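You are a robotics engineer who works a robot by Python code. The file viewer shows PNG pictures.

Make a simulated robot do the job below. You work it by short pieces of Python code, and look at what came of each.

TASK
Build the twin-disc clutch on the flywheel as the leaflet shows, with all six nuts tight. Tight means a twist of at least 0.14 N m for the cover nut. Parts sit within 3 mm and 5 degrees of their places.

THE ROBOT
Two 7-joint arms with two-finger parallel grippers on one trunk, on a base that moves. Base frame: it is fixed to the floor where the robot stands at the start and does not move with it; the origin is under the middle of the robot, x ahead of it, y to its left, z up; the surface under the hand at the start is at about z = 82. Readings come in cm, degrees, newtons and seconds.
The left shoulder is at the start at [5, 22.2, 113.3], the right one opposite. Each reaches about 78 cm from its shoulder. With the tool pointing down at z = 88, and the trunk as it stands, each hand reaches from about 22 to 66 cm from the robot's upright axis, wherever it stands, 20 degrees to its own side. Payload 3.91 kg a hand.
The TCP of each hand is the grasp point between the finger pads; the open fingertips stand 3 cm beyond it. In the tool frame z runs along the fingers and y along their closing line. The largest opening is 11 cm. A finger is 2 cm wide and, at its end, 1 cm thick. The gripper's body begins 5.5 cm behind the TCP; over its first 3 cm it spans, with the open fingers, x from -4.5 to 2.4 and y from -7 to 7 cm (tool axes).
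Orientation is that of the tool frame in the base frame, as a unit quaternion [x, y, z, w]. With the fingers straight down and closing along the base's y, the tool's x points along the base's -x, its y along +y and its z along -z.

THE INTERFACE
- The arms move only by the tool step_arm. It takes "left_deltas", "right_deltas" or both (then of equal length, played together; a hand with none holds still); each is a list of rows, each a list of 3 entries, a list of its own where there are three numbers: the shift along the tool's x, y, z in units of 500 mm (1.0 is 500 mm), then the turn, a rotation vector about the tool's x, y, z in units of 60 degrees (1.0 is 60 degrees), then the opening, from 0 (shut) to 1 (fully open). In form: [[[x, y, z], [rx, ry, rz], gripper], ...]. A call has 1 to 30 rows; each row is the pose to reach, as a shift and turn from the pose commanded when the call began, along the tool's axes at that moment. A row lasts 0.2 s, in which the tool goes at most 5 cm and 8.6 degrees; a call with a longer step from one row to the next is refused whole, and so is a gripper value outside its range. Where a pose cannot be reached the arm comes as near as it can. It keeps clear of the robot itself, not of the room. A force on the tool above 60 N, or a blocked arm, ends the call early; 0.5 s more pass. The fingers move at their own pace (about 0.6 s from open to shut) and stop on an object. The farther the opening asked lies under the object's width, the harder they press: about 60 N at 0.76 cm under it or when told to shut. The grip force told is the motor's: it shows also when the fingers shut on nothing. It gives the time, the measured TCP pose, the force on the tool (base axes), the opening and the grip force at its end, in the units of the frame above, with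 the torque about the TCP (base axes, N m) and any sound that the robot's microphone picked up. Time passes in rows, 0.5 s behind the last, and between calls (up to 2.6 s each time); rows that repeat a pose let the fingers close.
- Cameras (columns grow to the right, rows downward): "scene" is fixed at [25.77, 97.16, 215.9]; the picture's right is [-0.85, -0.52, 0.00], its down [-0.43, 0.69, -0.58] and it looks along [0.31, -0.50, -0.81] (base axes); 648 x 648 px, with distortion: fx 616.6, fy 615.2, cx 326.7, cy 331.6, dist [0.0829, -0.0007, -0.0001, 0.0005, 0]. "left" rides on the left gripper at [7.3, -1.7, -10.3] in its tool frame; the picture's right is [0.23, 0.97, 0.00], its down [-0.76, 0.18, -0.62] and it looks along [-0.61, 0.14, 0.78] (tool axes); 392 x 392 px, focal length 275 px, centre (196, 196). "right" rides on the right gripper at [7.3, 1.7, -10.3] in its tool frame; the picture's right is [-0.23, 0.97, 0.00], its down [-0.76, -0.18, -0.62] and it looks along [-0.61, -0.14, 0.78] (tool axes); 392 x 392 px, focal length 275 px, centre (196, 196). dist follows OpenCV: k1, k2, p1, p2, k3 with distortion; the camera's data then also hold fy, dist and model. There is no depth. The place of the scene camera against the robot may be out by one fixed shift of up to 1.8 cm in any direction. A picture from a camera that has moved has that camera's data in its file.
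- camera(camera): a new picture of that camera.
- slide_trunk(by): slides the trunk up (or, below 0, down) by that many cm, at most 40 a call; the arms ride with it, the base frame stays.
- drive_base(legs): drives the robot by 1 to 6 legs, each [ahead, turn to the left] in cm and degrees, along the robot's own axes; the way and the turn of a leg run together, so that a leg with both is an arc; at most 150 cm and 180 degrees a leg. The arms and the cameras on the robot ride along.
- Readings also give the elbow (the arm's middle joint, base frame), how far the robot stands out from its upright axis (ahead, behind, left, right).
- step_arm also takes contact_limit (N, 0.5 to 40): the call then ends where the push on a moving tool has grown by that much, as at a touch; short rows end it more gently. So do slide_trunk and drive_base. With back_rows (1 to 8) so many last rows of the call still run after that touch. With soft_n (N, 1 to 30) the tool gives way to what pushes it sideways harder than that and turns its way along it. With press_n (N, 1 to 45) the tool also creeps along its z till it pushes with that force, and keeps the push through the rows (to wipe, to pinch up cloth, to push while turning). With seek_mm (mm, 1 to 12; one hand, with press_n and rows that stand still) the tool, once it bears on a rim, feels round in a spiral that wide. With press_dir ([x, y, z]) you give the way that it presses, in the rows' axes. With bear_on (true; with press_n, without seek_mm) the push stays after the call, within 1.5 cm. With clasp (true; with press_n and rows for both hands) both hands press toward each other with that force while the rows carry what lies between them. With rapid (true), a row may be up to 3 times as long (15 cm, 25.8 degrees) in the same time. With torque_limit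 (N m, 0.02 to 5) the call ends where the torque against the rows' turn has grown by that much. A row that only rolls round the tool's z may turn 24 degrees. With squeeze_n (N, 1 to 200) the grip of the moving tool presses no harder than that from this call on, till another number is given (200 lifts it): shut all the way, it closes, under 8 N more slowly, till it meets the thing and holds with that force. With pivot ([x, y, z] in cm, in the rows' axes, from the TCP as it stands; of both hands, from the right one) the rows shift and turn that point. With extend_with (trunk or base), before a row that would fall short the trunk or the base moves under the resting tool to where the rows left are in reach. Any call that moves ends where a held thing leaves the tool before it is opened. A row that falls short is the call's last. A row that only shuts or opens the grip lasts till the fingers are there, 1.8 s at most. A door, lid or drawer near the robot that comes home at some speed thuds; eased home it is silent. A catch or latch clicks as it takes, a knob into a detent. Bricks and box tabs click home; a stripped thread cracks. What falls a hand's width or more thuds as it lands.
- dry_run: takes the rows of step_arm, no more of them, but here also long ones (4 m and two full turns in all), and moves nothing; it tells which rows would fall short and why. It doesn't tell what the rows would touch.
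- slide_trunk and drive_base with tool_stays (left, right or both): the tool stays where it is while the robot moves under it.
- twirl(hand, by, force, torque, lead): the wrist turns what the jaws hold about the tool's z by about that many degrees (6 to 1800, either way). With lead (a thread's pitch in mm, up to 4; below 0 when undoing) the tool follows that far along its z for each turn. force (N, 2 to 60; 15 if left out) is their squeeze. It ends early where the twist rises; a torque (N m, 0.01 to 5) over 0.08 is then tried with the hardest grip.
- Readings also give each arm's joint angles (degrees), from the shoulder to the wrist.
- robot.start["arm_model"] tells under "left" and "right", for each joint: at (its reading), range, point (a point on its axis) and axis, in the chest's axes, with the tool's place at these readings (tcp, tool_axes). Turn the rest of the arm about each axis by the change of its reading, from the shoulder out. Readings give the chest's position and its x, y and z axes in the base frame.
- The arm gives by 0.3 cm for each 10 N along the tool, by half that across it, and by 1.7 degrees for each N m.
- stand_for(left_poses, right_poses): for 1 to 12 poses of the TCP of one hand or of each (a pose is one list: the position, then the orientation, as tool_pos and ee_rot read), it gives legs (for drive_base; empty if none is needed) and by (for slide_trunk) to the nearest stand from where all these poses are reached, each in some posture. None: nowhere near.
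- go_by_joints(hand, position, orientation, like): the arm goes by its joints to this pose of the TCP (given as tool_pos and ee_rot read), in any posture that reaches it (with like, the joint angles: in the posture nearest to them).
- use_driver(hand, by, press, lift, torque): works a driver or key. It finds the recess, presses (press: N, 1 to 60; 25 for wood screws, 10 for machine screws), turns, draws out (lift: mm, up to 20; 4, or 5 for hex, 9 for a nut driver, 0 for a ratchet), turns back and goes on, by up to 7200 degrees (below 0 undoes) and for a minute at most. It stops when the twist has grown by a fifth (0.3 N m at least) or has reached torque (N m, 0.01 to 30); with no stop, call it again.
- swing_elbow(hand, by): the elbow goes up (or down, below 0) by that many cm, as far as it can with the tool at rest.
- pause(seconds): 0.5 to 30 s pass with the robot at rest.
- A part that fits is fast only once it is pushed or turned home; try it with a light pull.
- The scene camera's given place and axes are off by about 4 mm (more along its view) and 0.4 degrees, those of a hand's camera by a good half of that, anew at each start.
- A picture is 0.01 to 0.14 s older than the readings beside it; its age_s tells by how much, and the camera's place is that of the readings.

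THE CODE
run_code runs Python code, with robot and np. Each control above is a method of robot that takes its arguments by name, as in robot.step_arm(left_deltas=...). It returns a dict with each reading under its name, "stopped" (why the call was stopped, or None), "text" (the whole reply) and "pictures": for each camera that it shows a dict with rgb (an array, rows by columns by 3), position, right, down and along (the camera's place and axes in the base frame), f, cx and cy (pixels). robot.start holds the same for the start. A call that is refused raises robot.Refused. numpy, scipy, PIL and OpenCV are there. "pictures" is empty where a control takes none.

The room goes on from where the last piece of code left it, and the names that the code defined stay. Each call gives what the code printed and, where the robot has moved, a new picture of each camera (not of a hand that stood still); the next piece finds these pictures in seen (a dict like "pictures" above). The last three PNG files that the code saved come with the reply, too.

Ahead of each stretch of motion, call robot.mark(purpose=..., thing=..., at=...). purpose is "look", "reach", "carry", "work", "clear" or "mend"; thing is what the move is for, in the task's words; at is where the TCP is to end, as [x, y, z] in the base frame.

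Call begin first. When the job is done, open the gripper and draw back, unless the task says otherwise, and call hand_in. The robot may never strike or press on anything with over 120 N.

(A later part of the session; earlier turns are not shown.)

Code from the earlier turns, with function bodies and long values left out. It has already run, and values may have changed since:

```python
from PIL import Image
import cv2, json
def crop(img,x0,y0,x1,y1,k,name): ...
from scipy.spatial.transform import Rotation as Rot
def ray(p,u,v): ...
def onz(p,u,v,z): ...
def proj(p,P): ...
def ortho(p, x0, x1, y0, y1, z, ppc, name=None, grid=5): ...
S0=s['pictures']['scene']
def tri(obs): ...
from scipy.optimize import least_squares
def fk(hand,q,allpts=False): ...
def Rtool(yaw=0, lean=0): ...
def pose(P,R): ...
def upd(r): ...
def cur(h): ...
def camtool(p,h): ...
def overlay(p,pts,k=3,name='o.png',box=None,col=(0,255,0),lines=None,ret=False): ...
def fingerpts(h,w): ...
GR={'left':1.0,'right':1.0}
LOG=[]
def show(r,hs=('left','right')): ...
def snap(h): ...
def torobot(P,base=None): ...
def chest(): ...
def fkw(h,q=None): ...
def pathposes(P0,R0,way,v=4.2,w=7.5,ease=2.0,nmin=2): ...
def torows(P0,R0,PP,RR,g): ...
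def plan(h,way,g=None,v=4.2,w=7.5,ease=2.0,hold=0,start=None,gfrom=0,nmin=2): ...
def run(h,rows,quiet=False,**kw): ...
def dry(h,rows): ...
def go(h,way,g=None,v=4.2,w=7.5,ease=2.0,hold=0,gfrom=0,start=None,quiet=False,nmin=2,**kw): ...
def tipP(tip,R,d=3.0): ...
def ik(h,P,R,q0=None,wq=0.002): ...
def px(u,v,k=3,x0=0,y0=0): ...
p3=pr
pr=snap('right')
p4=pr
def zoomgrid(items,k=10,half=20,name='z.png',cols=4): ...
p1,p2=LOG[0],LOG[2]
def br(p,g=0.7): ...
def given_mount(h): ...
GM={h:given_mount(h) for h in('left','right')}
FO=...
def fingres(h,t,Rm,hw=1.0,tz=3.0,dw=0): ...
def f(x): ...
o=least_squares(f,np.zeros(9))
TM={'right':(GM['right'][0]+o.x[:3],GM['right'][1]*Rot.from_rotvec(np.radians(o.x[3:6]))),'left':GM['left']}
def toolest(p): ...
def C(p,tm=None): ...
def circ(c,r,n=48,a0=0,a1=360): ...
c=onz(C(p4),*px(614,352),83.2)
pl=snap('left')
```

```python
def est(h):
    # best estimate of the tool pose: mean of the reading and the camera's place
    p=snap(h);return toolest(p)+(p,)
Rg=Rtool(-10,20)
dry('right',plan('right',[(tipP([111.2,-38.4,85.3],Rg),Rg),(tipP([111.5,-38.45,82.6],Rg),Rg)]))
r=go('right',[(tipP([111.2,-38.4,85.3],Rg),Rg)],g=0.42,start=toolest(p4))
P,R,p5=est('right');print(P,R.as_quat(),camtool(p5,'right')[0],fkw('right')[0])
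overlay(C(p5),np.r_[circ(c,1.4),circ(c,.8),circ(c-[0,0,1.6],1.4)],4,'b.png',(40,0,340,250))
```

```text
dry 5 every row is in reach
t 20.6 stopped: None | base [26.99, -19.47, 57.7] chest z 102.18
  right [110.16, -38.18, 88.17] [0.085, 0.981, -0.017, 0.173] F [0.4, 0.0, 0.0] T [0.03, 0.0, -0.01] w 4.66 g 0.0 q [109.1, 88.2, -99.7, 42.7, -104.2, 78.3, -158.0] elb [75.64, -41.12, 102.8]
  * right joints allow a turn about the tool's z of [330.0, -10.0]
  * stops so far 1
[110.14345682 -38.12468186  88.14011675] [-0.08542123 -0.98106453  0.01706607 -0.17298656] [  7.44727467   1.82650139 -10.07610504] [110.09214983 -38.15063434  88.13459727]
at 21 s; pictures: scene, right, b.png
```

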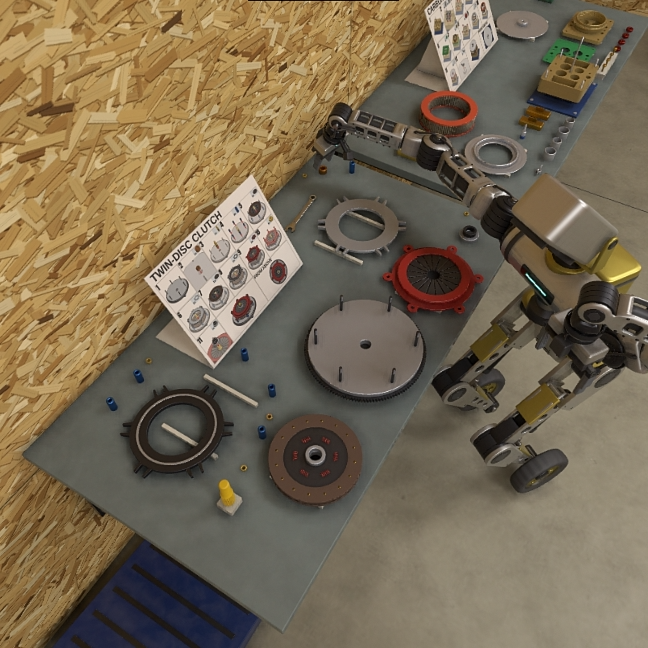

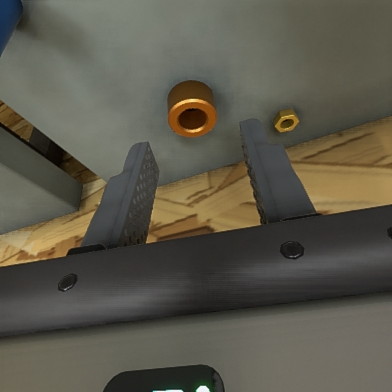

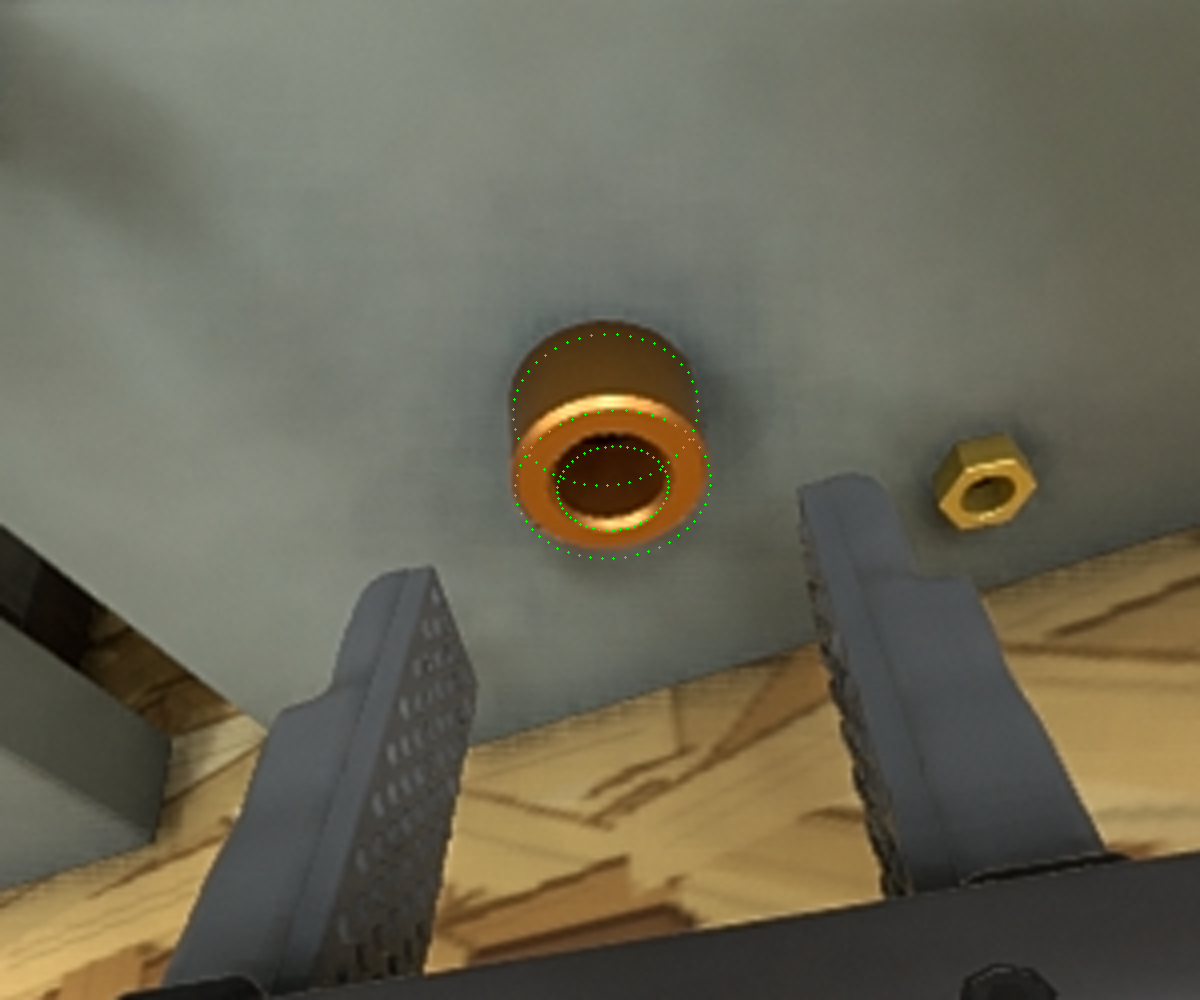

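```python
from scipy.ndimage import map_coordinates, gaussian_filter
def edgepts(c,P3,N3,rng=2.5,sig=0.6,feat=None,sign=0):
    # P3: model points, N3: 3D outward normals; returns snapped pixels, normals, strength
    img=c['rgb'].astype(float)
    F=img if feat is None else feat(img)[...,None]
    uv=proj(c,P3);T=np.gradient(uv,axis=0);n=np.stack([T[:,1],-T[:,0]],-1);n/=np.linalg.norm(n,axis=1,keepdims=True)+1e-9
    n*=np.sign(((proj(c,P3+0.02*N3)-uv)*n).sum(1))[:,None]
    s_=np.arange(-rng-.5,rng+.51,.125)
    Q=uv[:,None,:]+s_[None,:,None]*n[:,None,:]
    V=np.stack([map_coordinates(gaussian_filter(F[...,k],sig),[Q[...,1],Q[...,0]],order=3,mode='nearest') for k in range(F.shape[2])],-1)
    D=V[:,8:]-V[:,:-8]
    G=np.linalg.norm(D,axis=2) if not sign else sign*D.mean(2)
    j=G.argmax(1);sj=s_[4:-4][j];st=G.max(1)
    ok=(j>0)&(j<G.shape[1]-1)&(uv[:,0]>2)&(uv[:,0]<img.shape[1]-3)&(uv[:,1]>2)&(uv[:,1]<img.shape[0]-3)
    return uv+sj[:,None]*n,n,st*ok
def fitcirc(cs,c0,r0,free='xyzr',arcs=None,n=72,rng=2.5,feat=None,sign=0,minst=6,it=3,mask=None,ret=False):
    x=np.r_[c0,r0].astype(float);idx=['xyzr'.index(k) for k in free]
    for _ in range(it):
        obs=[]
        for i,c in enumerate(cs):
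            a0,a1=(arcs[i] if arcs else (0,360));U=circ([0,0,0],1,n,a0,a1)
            e,nn,st=edgepts(c,x[:3]+x[3]*U,U,rng,feat=feat,sign=sign);ok=st>minst
            if mask is not None: ok&=mask(c,e)
            obs.append((c,U[ok],e[ok],nn[ok]))
        def f(y):
            z=x.copy();z[idx]=y
            return np.concatenate([((proj(c,z[:3]+z[3]*U)-e)*nn).sum(1) for c,U,e,nn in obs if len(U)])
        o=least_squares(f,x[idx],loss='cauchy',f_scale=0.35);x[idx]=o.x;rng=max(1.2,rng*0.6)
    info=(len(o.fun),float(np.median(np.abs(o.fun)).round(2)))
    return (x.round(3),info,obs) if ret else (x.round(3),info)
print('nut5',tri([(C(p3),175,156.3),(C(p4),270.7,113.3),(C(p5),286.4,122.9)]),tri([(C(p4),270.7,113.3),(C(p5),286.4,122.9)]))
print('bush',tri([(C(p4),204.1,117.0),(C(p5),192.4,117.6)]))
for p,uv in ((p4,(204.1,117.0)),(p5,(192.4,117.6))):
    print(fitcirc([C(p)],onz(C(p),*uv,83.2),1.4,'xyz',feat=lambda i:i[...,0]-i[...,2],sign=-1))
```

```text
nut5 (array([114.8991562 , -33.34379424,  82.23281507]), [np.float64(0.12), np.float64(0.1), np.float64(0.04)]) (array([114.40411806, -33.36952402,  82.7022659 ]), [np.float64(0.01), np.float64(0.01)])
bush (array([110.3775705 , -38.16505186,  83.90900357]), [np.float64(0.05), np.float64(0.05)])
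(array([111.385, -38.459,  83.148,   1.4  ]), (72, 0.1))
(array([111.05 , -38.374,  83.193,   1.4  ]), (72, 0.18))
at 21 s; pictures: none, as the robot has not moved
```

```python
b=onz(C(p5),192.4,117.6,83.42);print(b)
tip=b+[0.12,-0.02,-0.62]
rows=plan('right',[(tipP(tip,Rg),Rg)],start=toolest(p5),v=2,nmin=3)
rows+=[[rows[-1][0],rows[-1][1],0.0]]
r=run('right',rows,squeeze_n=25)
P,R,p6=est('right');print(P,P+3*R.as_matrix()[:,2])
overlay(C(p6),None,4,'b.png',(40,0,340,250))
```

```text
[110.79248668 -38.25391205  83.42      ]
t 23.1 stopped: None | base [27.0, -19.47, 57.7] chest z 102.18
  right [109.88, -38.26, 85.65] [0.086, 0.981, -0.015, 0.172] F [-0.3, 0.4, 1.0] T [-0.01, 0.01, -0.01] w 2.61 g 21.7 q [105.2, 89.5, -101.9, 44.6, -100.0, 74.2, -156.5] elb [75.2, -41.39, 102.32]
  * right joints allow a turn about the tool's z of [320.0, -10.0]
  * stops so far 1
[109.87547211 -38.15674739  85.66728038] [110.87926746 -38.33366798  82.84573931]
at 23 s; pictures: scene, right, b.png
```

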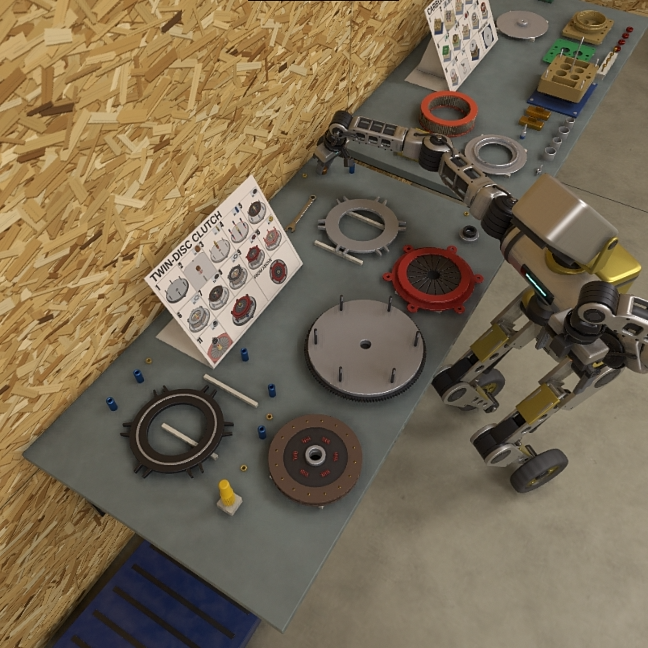

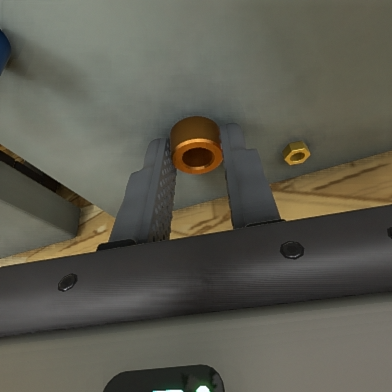

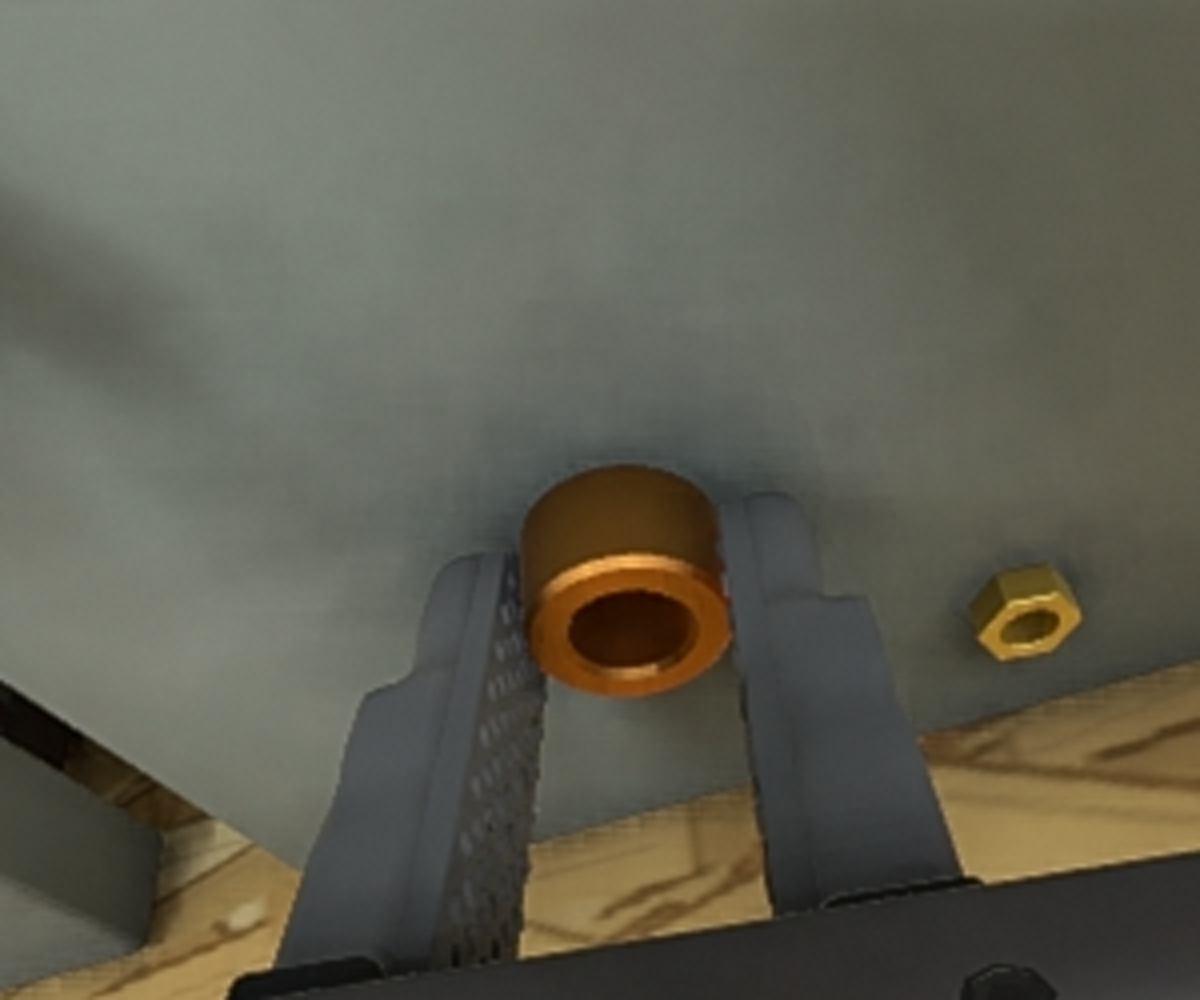

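```python
rb=lambda i:i[...,0]-i[...,2]
for rr in (1.3,1.35,1.4):
    print(rr,[fitcirc([C(p)],onz(C(p),*uv,83.2+(1.4-rr)*8),rr,'xyz',feat=rb,sign=-1) for p,uv in ((p4,(204.1,117.0)),(p5,(192.4,117.6)),(p6,(197.3,156)))])
n6=px(1030,625,4,40,0)
print('nut5',tri([(C(p3),175,156.3),(C(p4),270.7,113.3),(C(p5),286.4,122.9),(C(p6),*n6)]),tri([(C(p5),286.4,122.9),(C(p6),*n6)]))
# flywheel: rim and hole in the two earlier pictures
for p in (p1,p2):
    print(fitcirc([C(p)],[63.6,16.9,86.9],14.5,'xyr',n=240,rng=8,sign=-1,minst=15,it=5))
print(fitcirc([C(p1),C(p2)],[63.6,16.9,86.9],14.5,'xyzr',n=240,rng=8,sign=-1,minst=15,it=5))
zoomgrid([(p1,203,114),(p2,195,120),(p5,286,120),(p6,297,153)],k=12,half=22,name='a.png',cols=2)
```

```text
1.3 [(array([110.109, -38.143,  84.154,   1.3  ]), (72, 0.1)), (array([110.307, -38.118,  84.045,   1.3  ]), (72, 0.18)), (array([110.259, -38.161,  84.019,   1.3  ]), (57, 0.21))]
1.35 [(array([110.752, -38.303,  83.647,   1.35 ]), (72, 0.11)), (array([110.677, -38.246,  83.62 ,   1.35 ]), (72, 0.18)), (array([110.638, -38.288,  83.686,   1.35 ]), (57, 0.17))]
1.4 [(array([111.385, -38.459,  83.148,   1.4  ]), (72, 0.1)), (array([111.05 , -38.374,  83.193,   1.4  ]), (72, 0.18)), (array([111.017, -38.415,  83.353,   1.4  ]), (57, 0.17))]
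nut5 (array([114.88797466, -33.34229812,  82.26939573]), [np.float64(0.14), np.float64(0.08), np.float64(0.03), np.float64(0.07)]) (array([114.45763286, -33.37379979,  82.65834106]), [np.float64(0.02), np.float64(0.02)])
(array([63.594, 16.885, 86.9  , 14.487]), (157, 0.07))
(array([63.813, 16.905, 86.9  , 14.427]), (105, 0.07))
(array([63.507, 16.79 , 87.26 , 14.339]), (230, 0.15))
at 23 s; pictures: a.png
```

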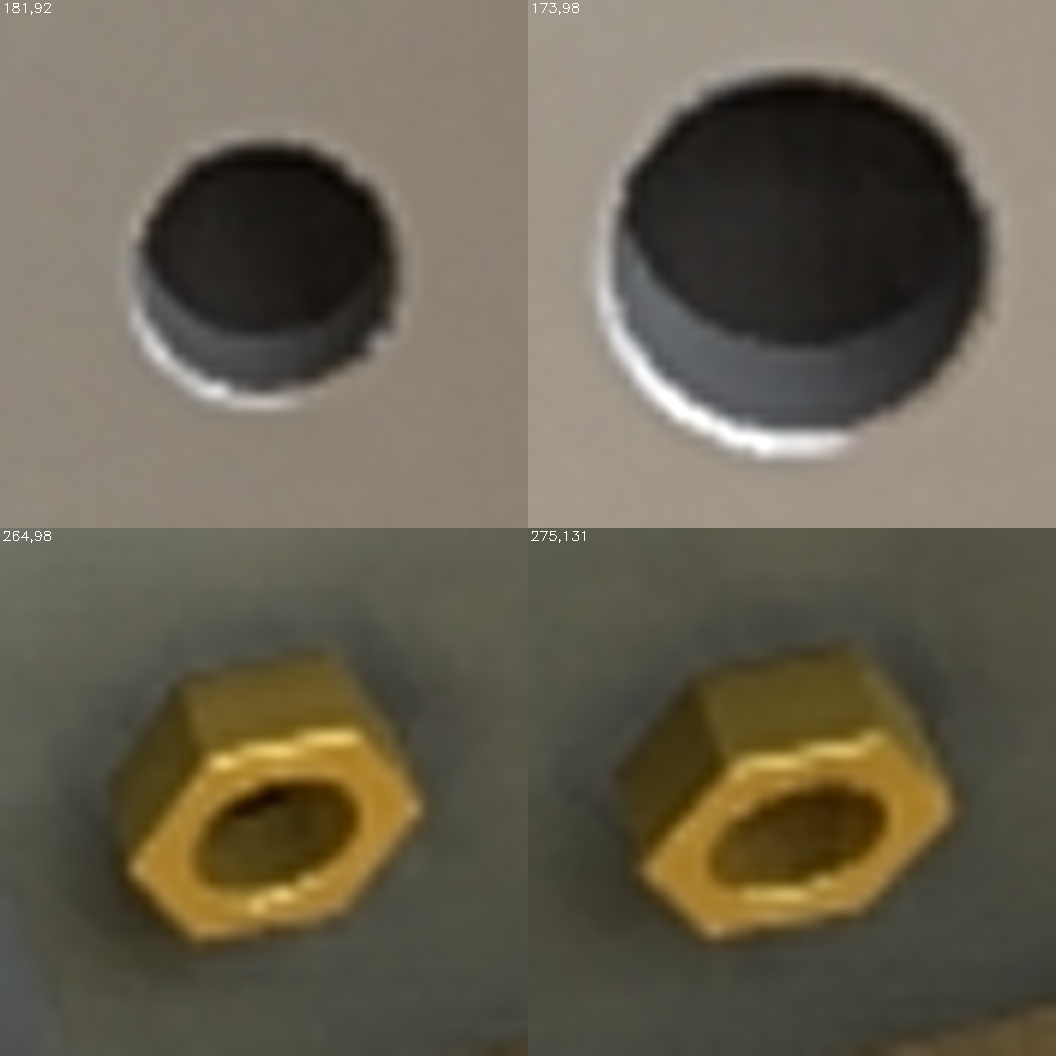

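```python
P,R=toolest(p6)
HB=R.inv().apply(np.array([110.64,-38.29,83.69])-P);print('bush top in tool',HB, 'axis',R.inv().apply([0,0,1]))
Rin=R.inv()  # object frame (upright) relative to the tool
def Ryaw(R,d): return Rot.from_euler('z',d,degrees=True)*R
Rf=Ryaw(R,78)
FC=np.array([63.6,16.85,87.1])
tgt=FC+[0,0,1.6+2.6]-Rf.apply(HB)
robot.mark(purpose='carry',thing='pilot bush',at=(tgt-[0,0,3]).tolist())
way=[(P+[-1,0.3,4],R),([95,-25,97],Ryaw(R,15)),([73,2,100],Ryaw(R,60)),(tgt+[0.6,-1.5,4],Rf),(tgt,Rf)]
rows=plan('right',way,start=(P,R));d=dry('right',rows)
if 'every row' in d['text']:
    r=run('right',rows)
    P,R,p7=est('right');print(P,tgt)
    overlay(C(p7),np.r_[circ(FC,1.4),circ(P+R.apply(HB),1.35)],4,'b.png',(40,0,340,250))
```

```text
bush top in tool [-5.80944100e-02  1.50587288e-03  2.12332749e+00] axis [-3.39755745e-01  1.86537737e-04 -9.40513689e-01]
dry 22 every row is in reach
t 28.0 stopped: None | base [27.0, -19.47, 57.7] chest z 102.49
  right [63.4, 16.16, 92.88] [-0.551, 0.816, 0.096, 0.145] F [0.4, -0.7, -0.9] T [0.04, 0.02, 0.02] w 2.62 g 21.5 q [106.1, 35.4, -94.9, 101.4, -92.9, 80.6, -123.6] elb [75.24, -15.01, 109.52]
  * right joints allow a turn about the tool's z of [290.0, -40.0]
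  * stops so far 1
[63.44097545 16.14228828 92.89531021] [63.31070499 16.12988365 93.27728038]
at 28 s; pictures: scene, right, b.png
```

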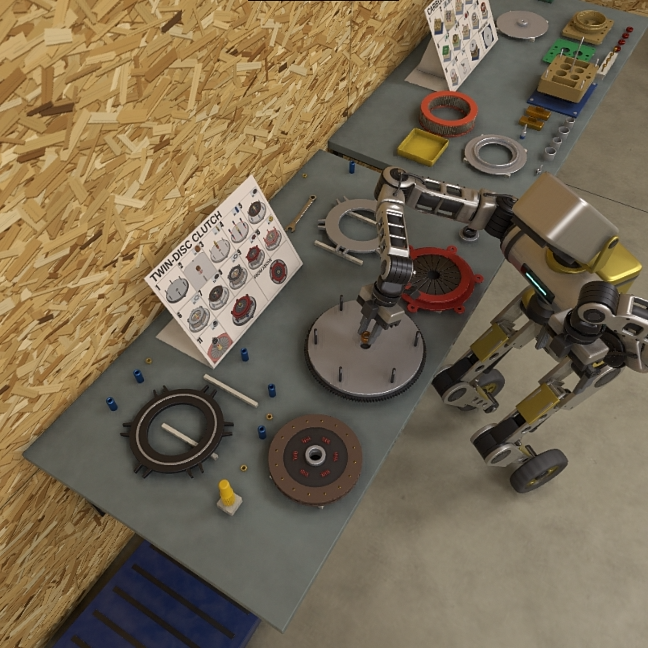

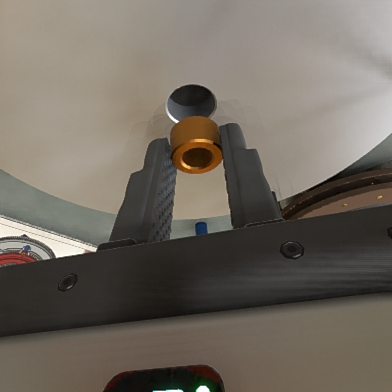

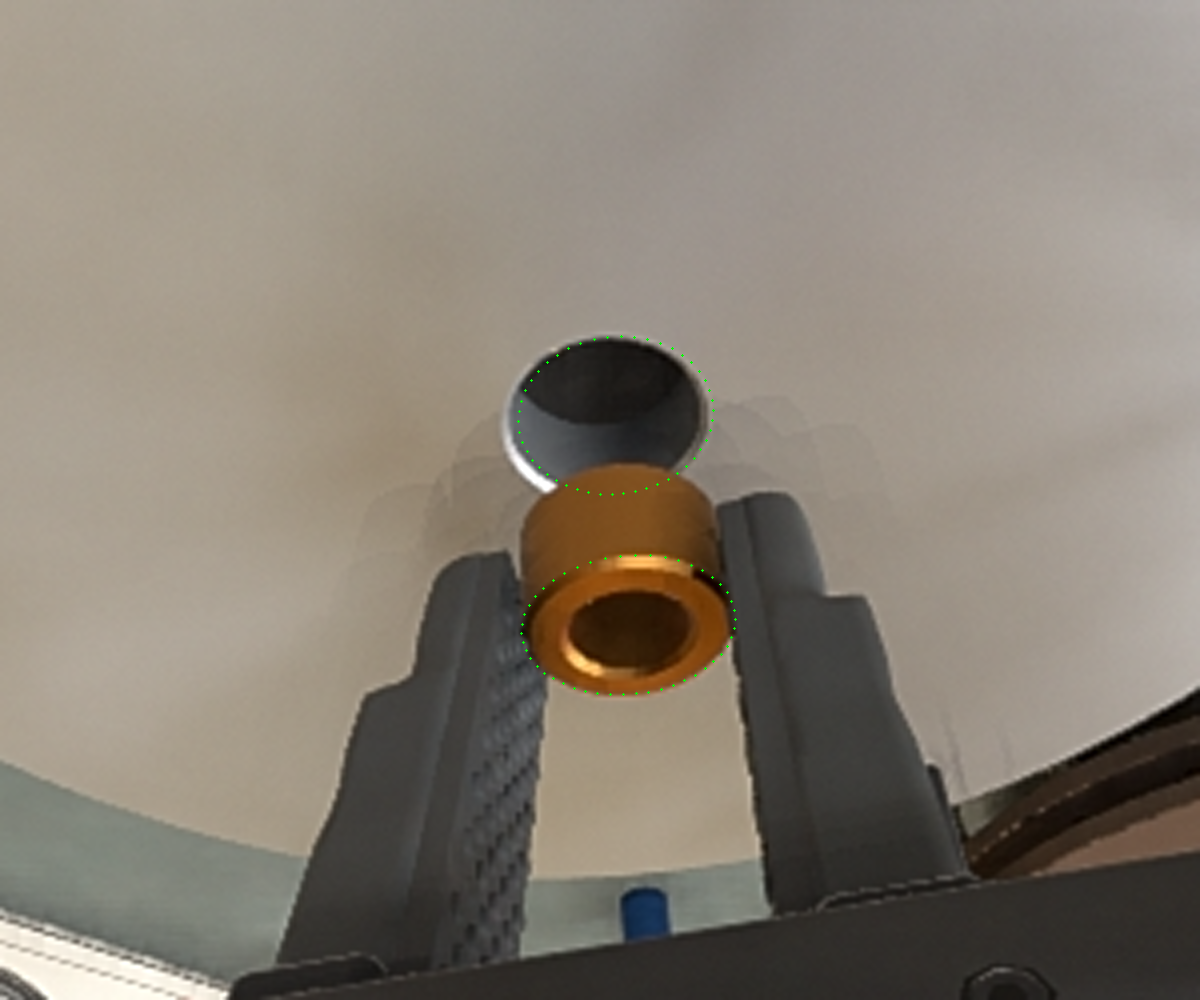

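```python
def notbush(c,e):
    ii=c['rgb'][np.clip(e[:,1].round().astype(int)+2,0,391),np.clip(e[:,0].round().astype(int),0,391)].astype(int);return (ii[:,0]-ii[:,2])<40
for z in (86.9,87.1,87.3,87.5):
    print(z,[fitcirc([C(p)],[63.6,16.9,z],1.42,'xyr',n=60,rng=3,sign=1,mask=notbush,minst=15)[0] for p in (p1,p2,p7)])
print(fitcirc([C(p1),C(p2),C(p7)],[63.6,16.9,87.1],14.4,'xyzr',n=360,rng=5,sign=-1,minst=15,it=5))
print(fitcirc([C(p1),C(p2),C(p7)],[63.6,16.9,87.1],1.42,'xyzr',n=60,rng=3,sign=1,minst=15,it=5,mask=notbush))
def mk(c,r): return circ(c,r,40)
Fq=np.array([63.68,16.93,87.1])
zoomgrid([(p7,192,106),(p7,192,106,proj(C(p7),np.r_[mk(Fq,1.5),mk(Fq-[0,0,.12],1.38),mk(Fq-[0,0,1.6],1.38)]))],k=10,half=34,name='a.png')
```

```text
86.9 [array([63.594, 16.897, 86.9  ,  1.389]), array([63.805, 16.893, 86.9  ,  1.391]), array([63.806, 16.902, 86.9  ,  1.398])]
87.1 [array([63.539, 16.837, 87.1  ,  1.38 ]), array([63.743, 16.833, 87.1  ,  1.378]), array([63.716, 16.774, 87.1  ,  1.387])]
87.3 [array([63.485, 16.776, 87.3  ,  1.372]), array([63.682, 16.774, 87.3  ,  1.367]), array([63.633, 16.618, 87.3  ,  1.358])]
87.5 [array([63.432, 16.717, 87.5  ,  1.363]), array([63.621, 16.715, 87.5  ,  1.355]), array([63.548, 16.47 , 87.5  ,  1.333])]
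(array([63.56 , 16.833, 87.093, 14.409]), (445, 0.2))
(array([63.797, 16.884, 86.92 ,  1.392]), (132, 0.13))
at 28 s; pictures: a.png
```

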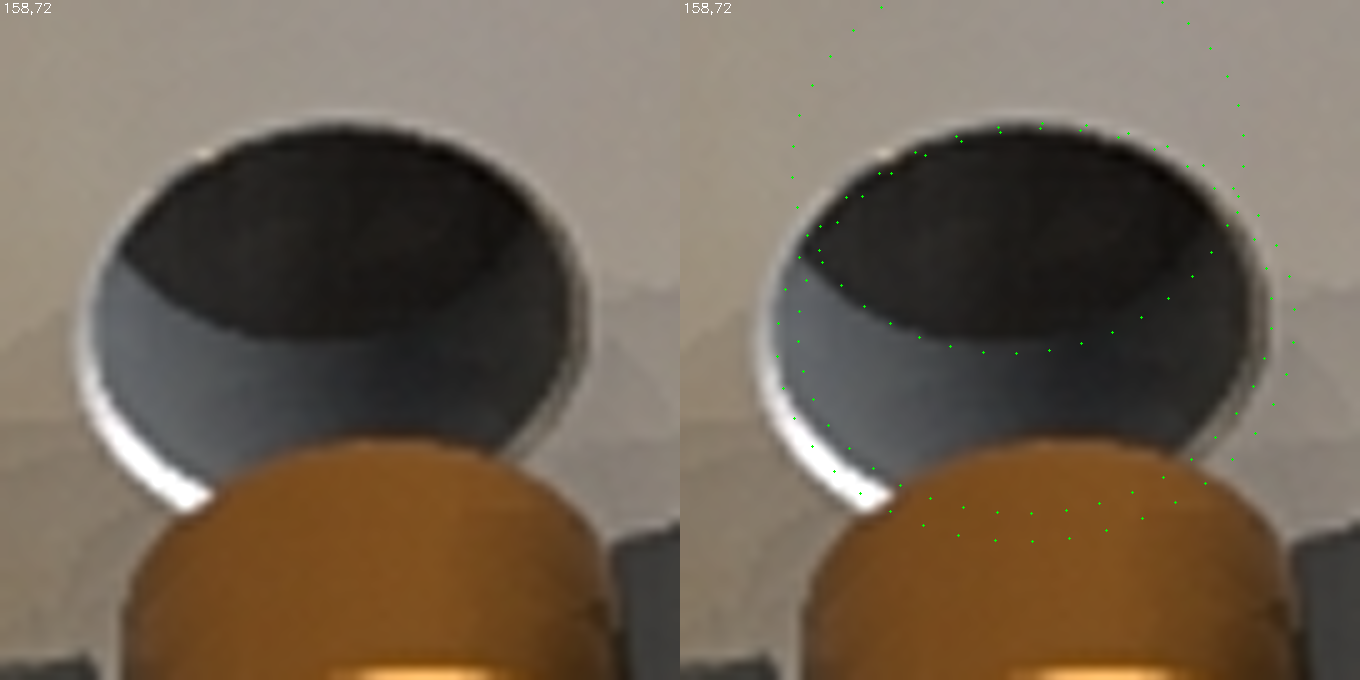

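```python
FC=np.array([63.78,16.87,87.03])
P,R=toolest(p7)
def line(h,pts,start,R=None,g=None):
    P0,R0=start;R=R0 if R is None else R
    return torows(P0,R0,np.array(pts,float),Rot.concatenate([R]*len(pts)),GR[h] if g is None else g)
T=FC+[0,0,1.6]-R.apply(HB);print(T)
rows=line('right',[T+[0,0,z] for z in (1.3,0.6,0.3,0.1,-0.1,-0.25,-0.4,-0.55,-0.7)],(P,R))
r=run('right',rows,contact_limit=4)
P,R,p8=est('right');print(P,P-T)
overlay(C(p8),np.r_[circ(FC,1.5),circ(P+R.apply(HB),1.35)],5,'b.png',(100,60,300,230))
```

```text
[63.48295774 16.14900623 90.60581141]
t 30.3 stopped: None | base [27.0, -19.47, 57.7] chest z 102.49
  right [63.43, 16.08, 90.12] [-0.55, 0.817, 0.096, 0.145] F [0.5, 0.0, 2.1] T [0.02, 0.0, -0.01] w 2.62 g 21.5 q [103.3, 35.8, -96.4, 102.5, -96.0, 78.1, -122.3] elb [75.24, -14.77, 108.03]
  * right joints allow a turn about the tool's z of [290.0, -50.0]
  * stops so far 1
[63.43681091 16.15158376 90.20757756] [-0.04614683  0.00257753 -0.39823385]
at 30 s; pictures: scene, right, b.png
```

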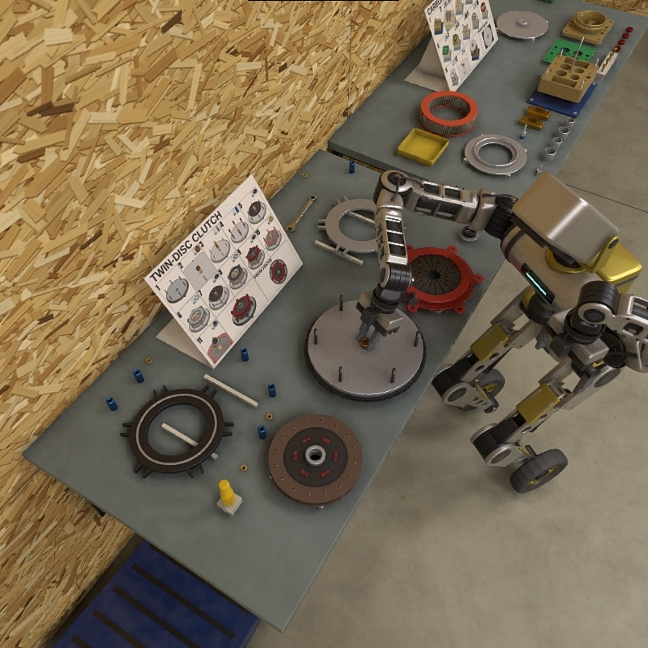

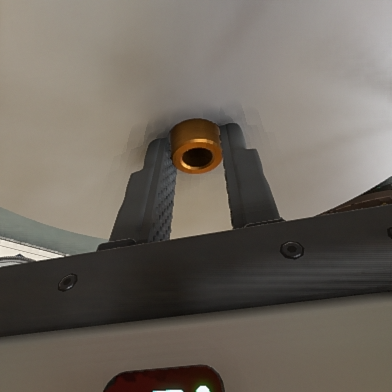

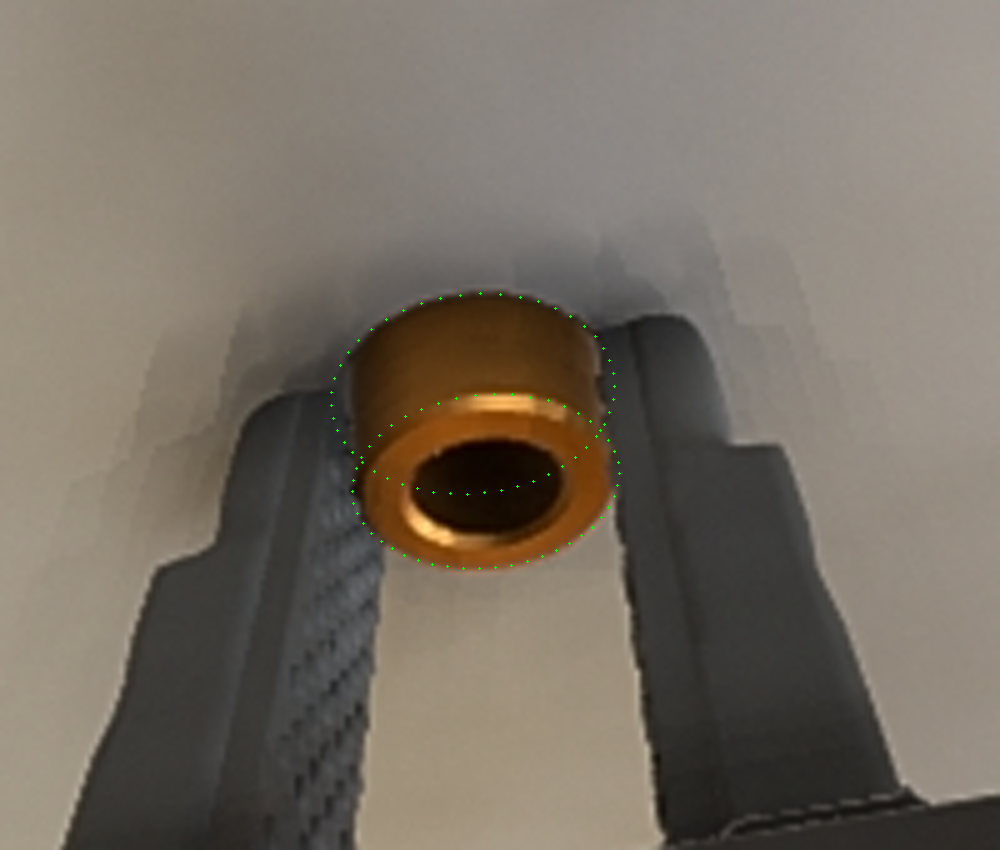

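```python
robot.mark(purpose='clear',thing='pilot bush',at=(P+[0,0,2.5]).tolist())
rows=line('right',[P+[0,0,.15],P+[0,0,.15],P+[0,0,1.2],P+[0,0,2.5]],(P,R),g=0.33)
r=run('right',rows)
P,R,p9=est('right');print(P)
overlay(C(p9),np.r_[circ(FC,1.5)],5,'b.png',(100,30,300,200))
```

```text
t 31.5 stopped: None | base [27.0, -19.47, 57.7] chest z 102.52
  right [63.6, 16.1, 92.56] [-0.55, 0.817, 0.096, 0.145] F [-0.4, -0.9, 0.1] T [0.02, -0.03, 0.0] w 3.6 g 0.1 q [106.4, 35.5, -96.0, 101.4, -92.9, 79.6, -123.6] elb [75.0, -14.99, 109.7]
  * right joints allow a turn about the tool's z of [290.0, -40.0]
  * stops so far 1
[63.53405118 16.16572484 92.52572396]
at 32 s; pictures: scene, right, b.png
```

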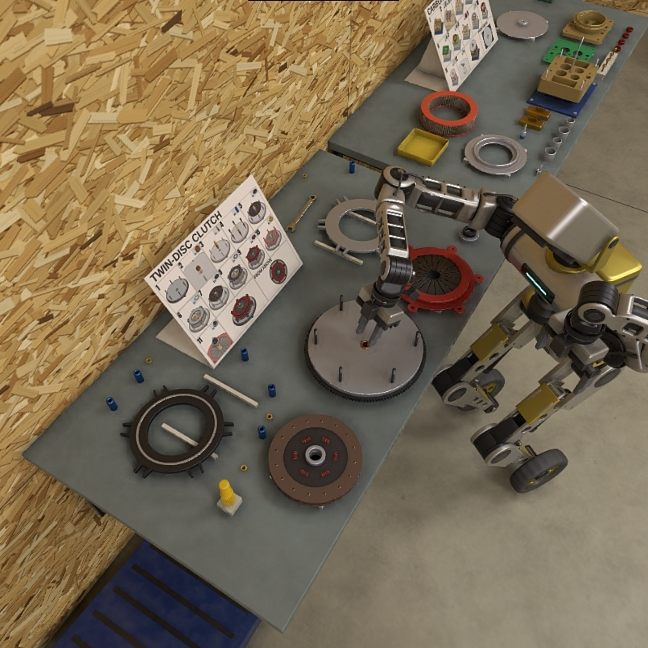

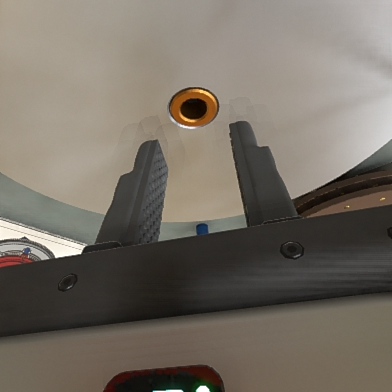

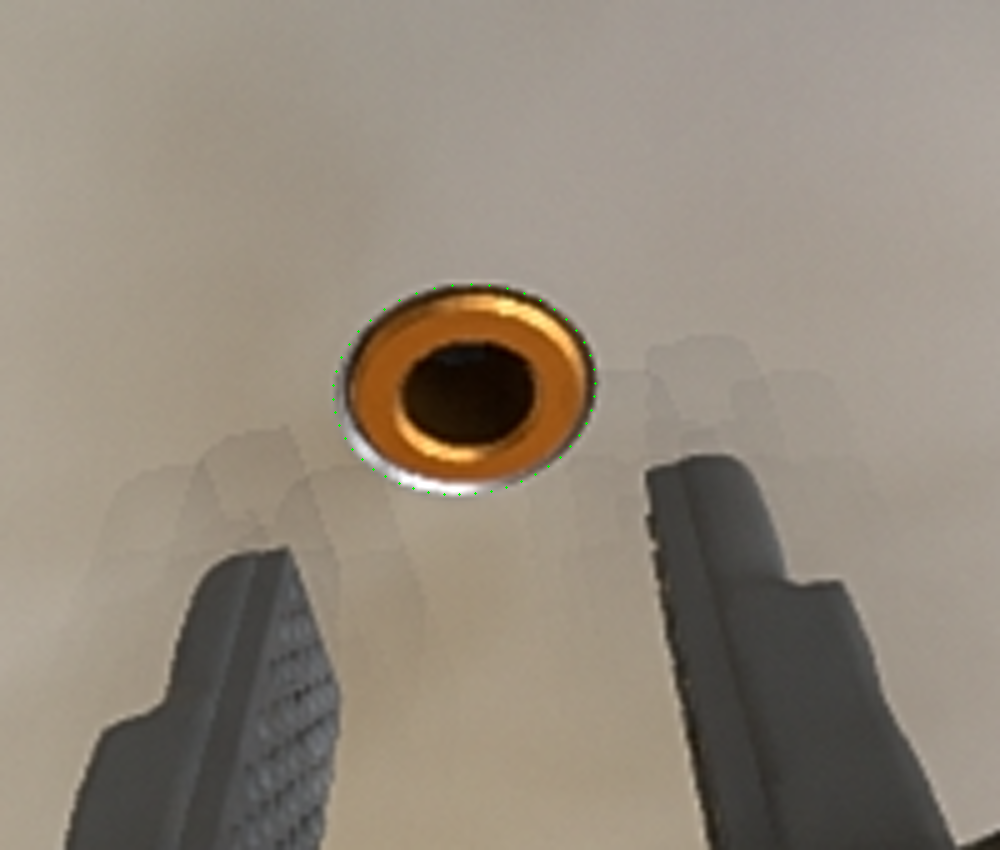

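```python
ZT=82.03
def hexyaw(c,uvs,z):
    Q=np.array([onz(c,u,v,z) for u,v in uvs]);m=Q.mean(0);d=(Q-m)[:,0]+1j*(Q-m)[:,1]
    a=np.degrees(np.angle(((d/abs(d))**6).mean()))/6
    return m.round(2),abs(d).mean().round(3),a   # a: direction of a corner
print(hexyaw(C(p6),[px(u-528,v-528,12,275,131) for u,v in [(642,872),(737,768),(882,735),(953,808),(862,910),(715,938)]],ZT+.65))
print(hexyaw(C(p5),[px(u,v-528,12,264,98) for u,v in [(130,868),(213,760),(355,733),(423,808),(345,912),(198,942)]],ZT+.65))
def nutpose(xy,yaw,lean,clear=0.12,fwd=0.25):
    R=Rtool(yaw,lean);d=np.array([np.cos(np.radians(yaw)),np.sin(np.radians(yaw)),0])
    corner=np.array([xy[0],xy[1],ZT+clear])-fwd*d
    return corner-R.apply([1,0,3]),R
for yaw,lean in ((20,30),(15,30),(15,35),(-40,35),(-45,38)):
    P_,R_=nutpose((114.45,-33.37),yaw,lean)
    print(yaw,lean,ik('right',P_,R_,p6['h'] and [105.2, 89.5, -101.9, 44.6, -100.0, 74.2, -156.5]))
    dry('right',plan('right',[(P+[0.6,-1.5,5],R),([75,0,100],Rtool(50,22)),([97,-25,96],Rtool(yaw*.7,30)),(P_+[-1,0,4],R_),(P_,R_)]))
zoomgrid([(p3,352,119)],k=20,half=14,name='a.png')
```

```text
(array([114.5 , -33.4 ,  82.68]), np.float64(0.756), np.float64(21.114946996996306))
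(array([114.49, -33.36,  82.68]), np.float64(0.75), np.float64(20.14317119688864))
20 30 (array([  53.1,   94.2,  -60.8,   57.8,  -90.2,   53.2, -172. ]), np.float64(3.83), array([ 74.2, -43.1, 103.6]))
dry 22 right hand would fall short: row 19, 20, 21, 22 (row 19: joint 7 at its end (1 is at the shoulder); short by 1.9 cm and 1.0 degrees; another posture of the arm reaches the last pose; with extend_with the robot looks for a place from which the rows are in reach)
15 30 (array([  45. ,   91.8,  -50.3,   52.9,  -91.1,   55.6, -172. ]), np.float64(2.18), array([ 74.7, -42.2, 103. ]))
dry 22 right hand would fall short: row 20, 21, 22 (row 20: joint 7 at its end (1 is at the shoulder); short by 3.4 cm and 1.0 degrees; another posture of the arm reaches the last pose; with extend_with the robot looks for a place from which the rows are in reach)
15 35 (array([  72.3,   94. ,  -79.1,   55.9,  -90.5,   49.7, -172. ]), np.float64(1.28), array([ 74.1, -43.3, 102.9]))
dry 22 right hand would fall short: row 20, 21, 22 (row 20: joint 7 at its end (1 is at the shoulder); short by 2.0 cm and 1.0 degrees; another posture of the arm reaches the last pose; with extend_with the robot looks for a place from which the rows are in reach)
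-40 35 (array([  97.2,   75. , -107.6,   39.9, -113.2,   69.7, -110.7]), np.float64(0.0), array([ 77.8, -34.5, 103.1]))
dry 24 every row is in reach
-45 38 (array([  96.1,   73. , -108.5,   39.1, -116. ,   71.2, -103.8]), np.float64(0.0), array([ 78.1, -33.4, 103. ]))
dry 25 every row is in reach
at 32 s; pictures: scene, a.png
```

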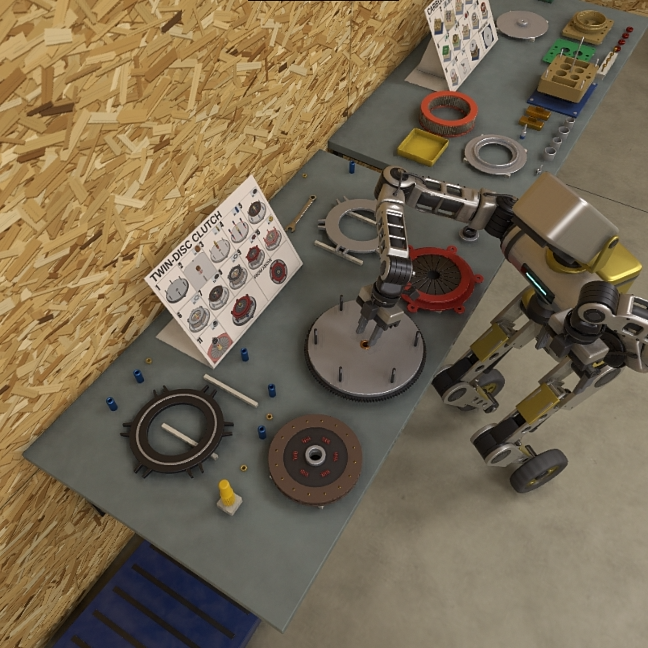

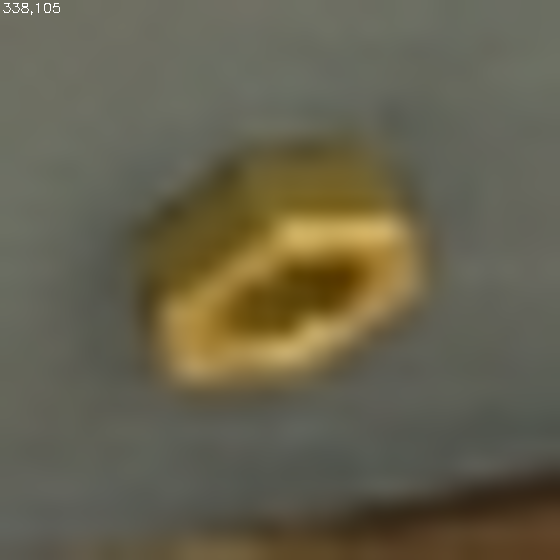

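```python
for uv in [(560,838),(740,790),(930,735),(1180,662)]: print('edge',onz(C(p6),*px(*uv,4,40,0),ZT).round(2))
print('nut6',hexyaw(C(p3),[px(u,v,20,338,105) for u,v in [(160,305),(283,222),(405,220),(425,285),(305,375),(180,385)]],ZT+.65), onz(C(p3),175,156.3,ZT+.65))
P_,R_=nutpose((114.5,-33.38),-22,33,fwd=0.2)
robot.mark(purpose='reach',thing='nut',at=P_.tolist())
rows=plan('right',[(P+[0.6,-1.5,5],R),([75,0,100],Rtool(45,22)),([97,-23,96],Rtool(-10,30)),(P_+[-1.2,0.4,3],R_)],g=0.28,start=(P,R))
d=dry('right',rows)
if 'every row' in d['text']:
    r=run('right',rows)
    P,R,p10=est('right');print(P)
    overlay(C(p10),circ([114.5,-33.38,ZT+.65],.75),4,'b.png',(40,0,340,250))
```

```text
edge [117.74 -42.52  82.03]
edge [117.79 -38.81  82.03]
edge [117.7  -35.23  82.03]
edge [117.57 -31.06  82.03]
nut6 (array([113.91, -11.93,  82.68]), np.float64(0.798), np.float64(20.489810356083904)) [113.99791137 -33.16693795  82.68      ]
dry 21 every row is in reach
t 36.2 stopped: None | base [27.0, -19.47, 57.7] chest z 102.34
  right [112.39, -32.61, 88.32] [0.181, 0.942, -0.055, 0.278] F [-0.7, 1.1, 0.2] T [0.01, 0.02, -0.01] w 3.09 g 0.0 q [105.7, 85.3, -103.5, 53.4, -115.4, 70.7, -128.9] elb [76.28, -39.48, 103.17]
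  * right joints allow a turn about the tool's z of [300.0, -40.0]
  * stops so far 1
[112.38709441 -32.60611364  88.40023994]
at 36 s; pictures: scene, right, b.png
```

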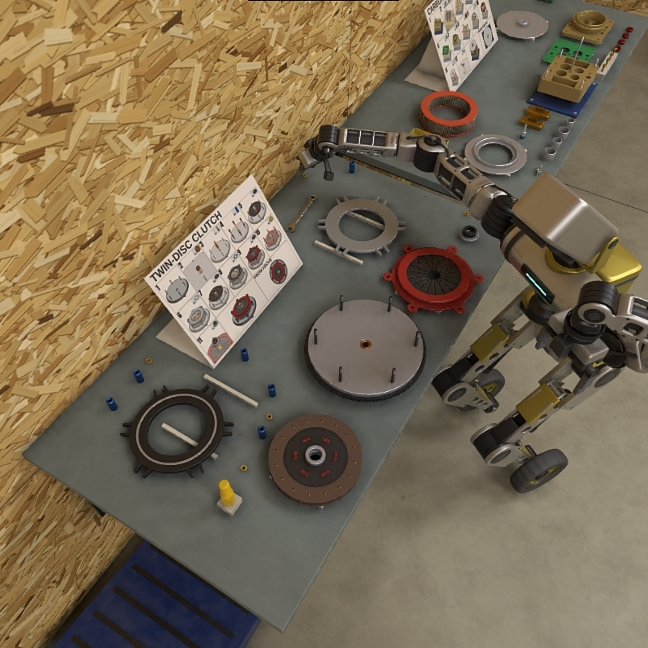

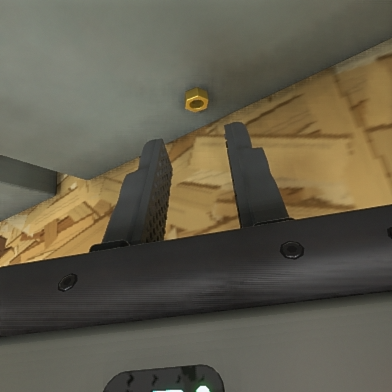

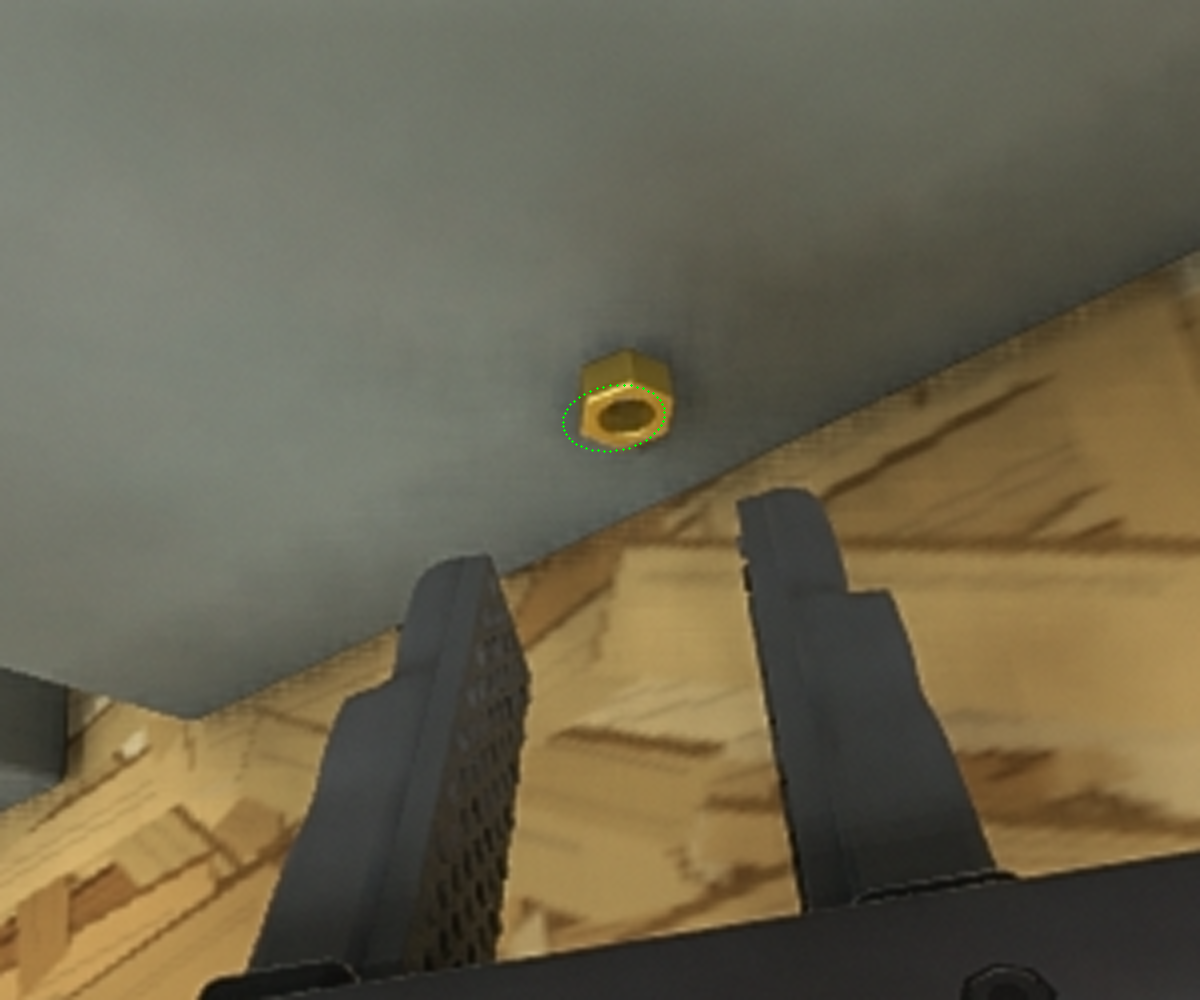

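```python
n=onz(C(p10),*px(627,415,4,40,0),ZT+.65);print(n)
P_,R_=nutpose(n[:2],-22,33,clear=0.1,fwd=0.2)
rows=plan('right',[(P_+[-.2,0,0.7],R_),(P_,R_)],start=(P,R),v=1.5,nmin=3)
r=run('right',rows,contact_limit=4)
P,R,p11=est('right');print(P-P_,P+R.apply([1,0,3]))
overlay(C(p11),None,5,'a.png',(100,60,300,230))
```

```text
[114.55401605 -33.17735229  82.68      ]
t 38.2 stopped: None | base [27.0, -19.47, 57.7] chest z 102.34
  right [113.64, -32.83, 85.06] [0.186, 0.941, -0.055, 0.277] F [-0.2, 0.1, 0.2] T [-0.01, 0.0, 0.02] w 3.09 g 0.0 q [99.2, 81.9, -105.7, 46.7, -109.6, 63.5, -128.9] elb [76.81, -37.72, 102.84]
  * right joints allow a turn about the tool's z of [300.0, -40.0]
  * stops so far 1
[ 0.01268339 -0.04056338 -0.12069649] [114.37127435 -33.14737096  82.00734328]
at 38 s; pictures: scene, right, a.png
```

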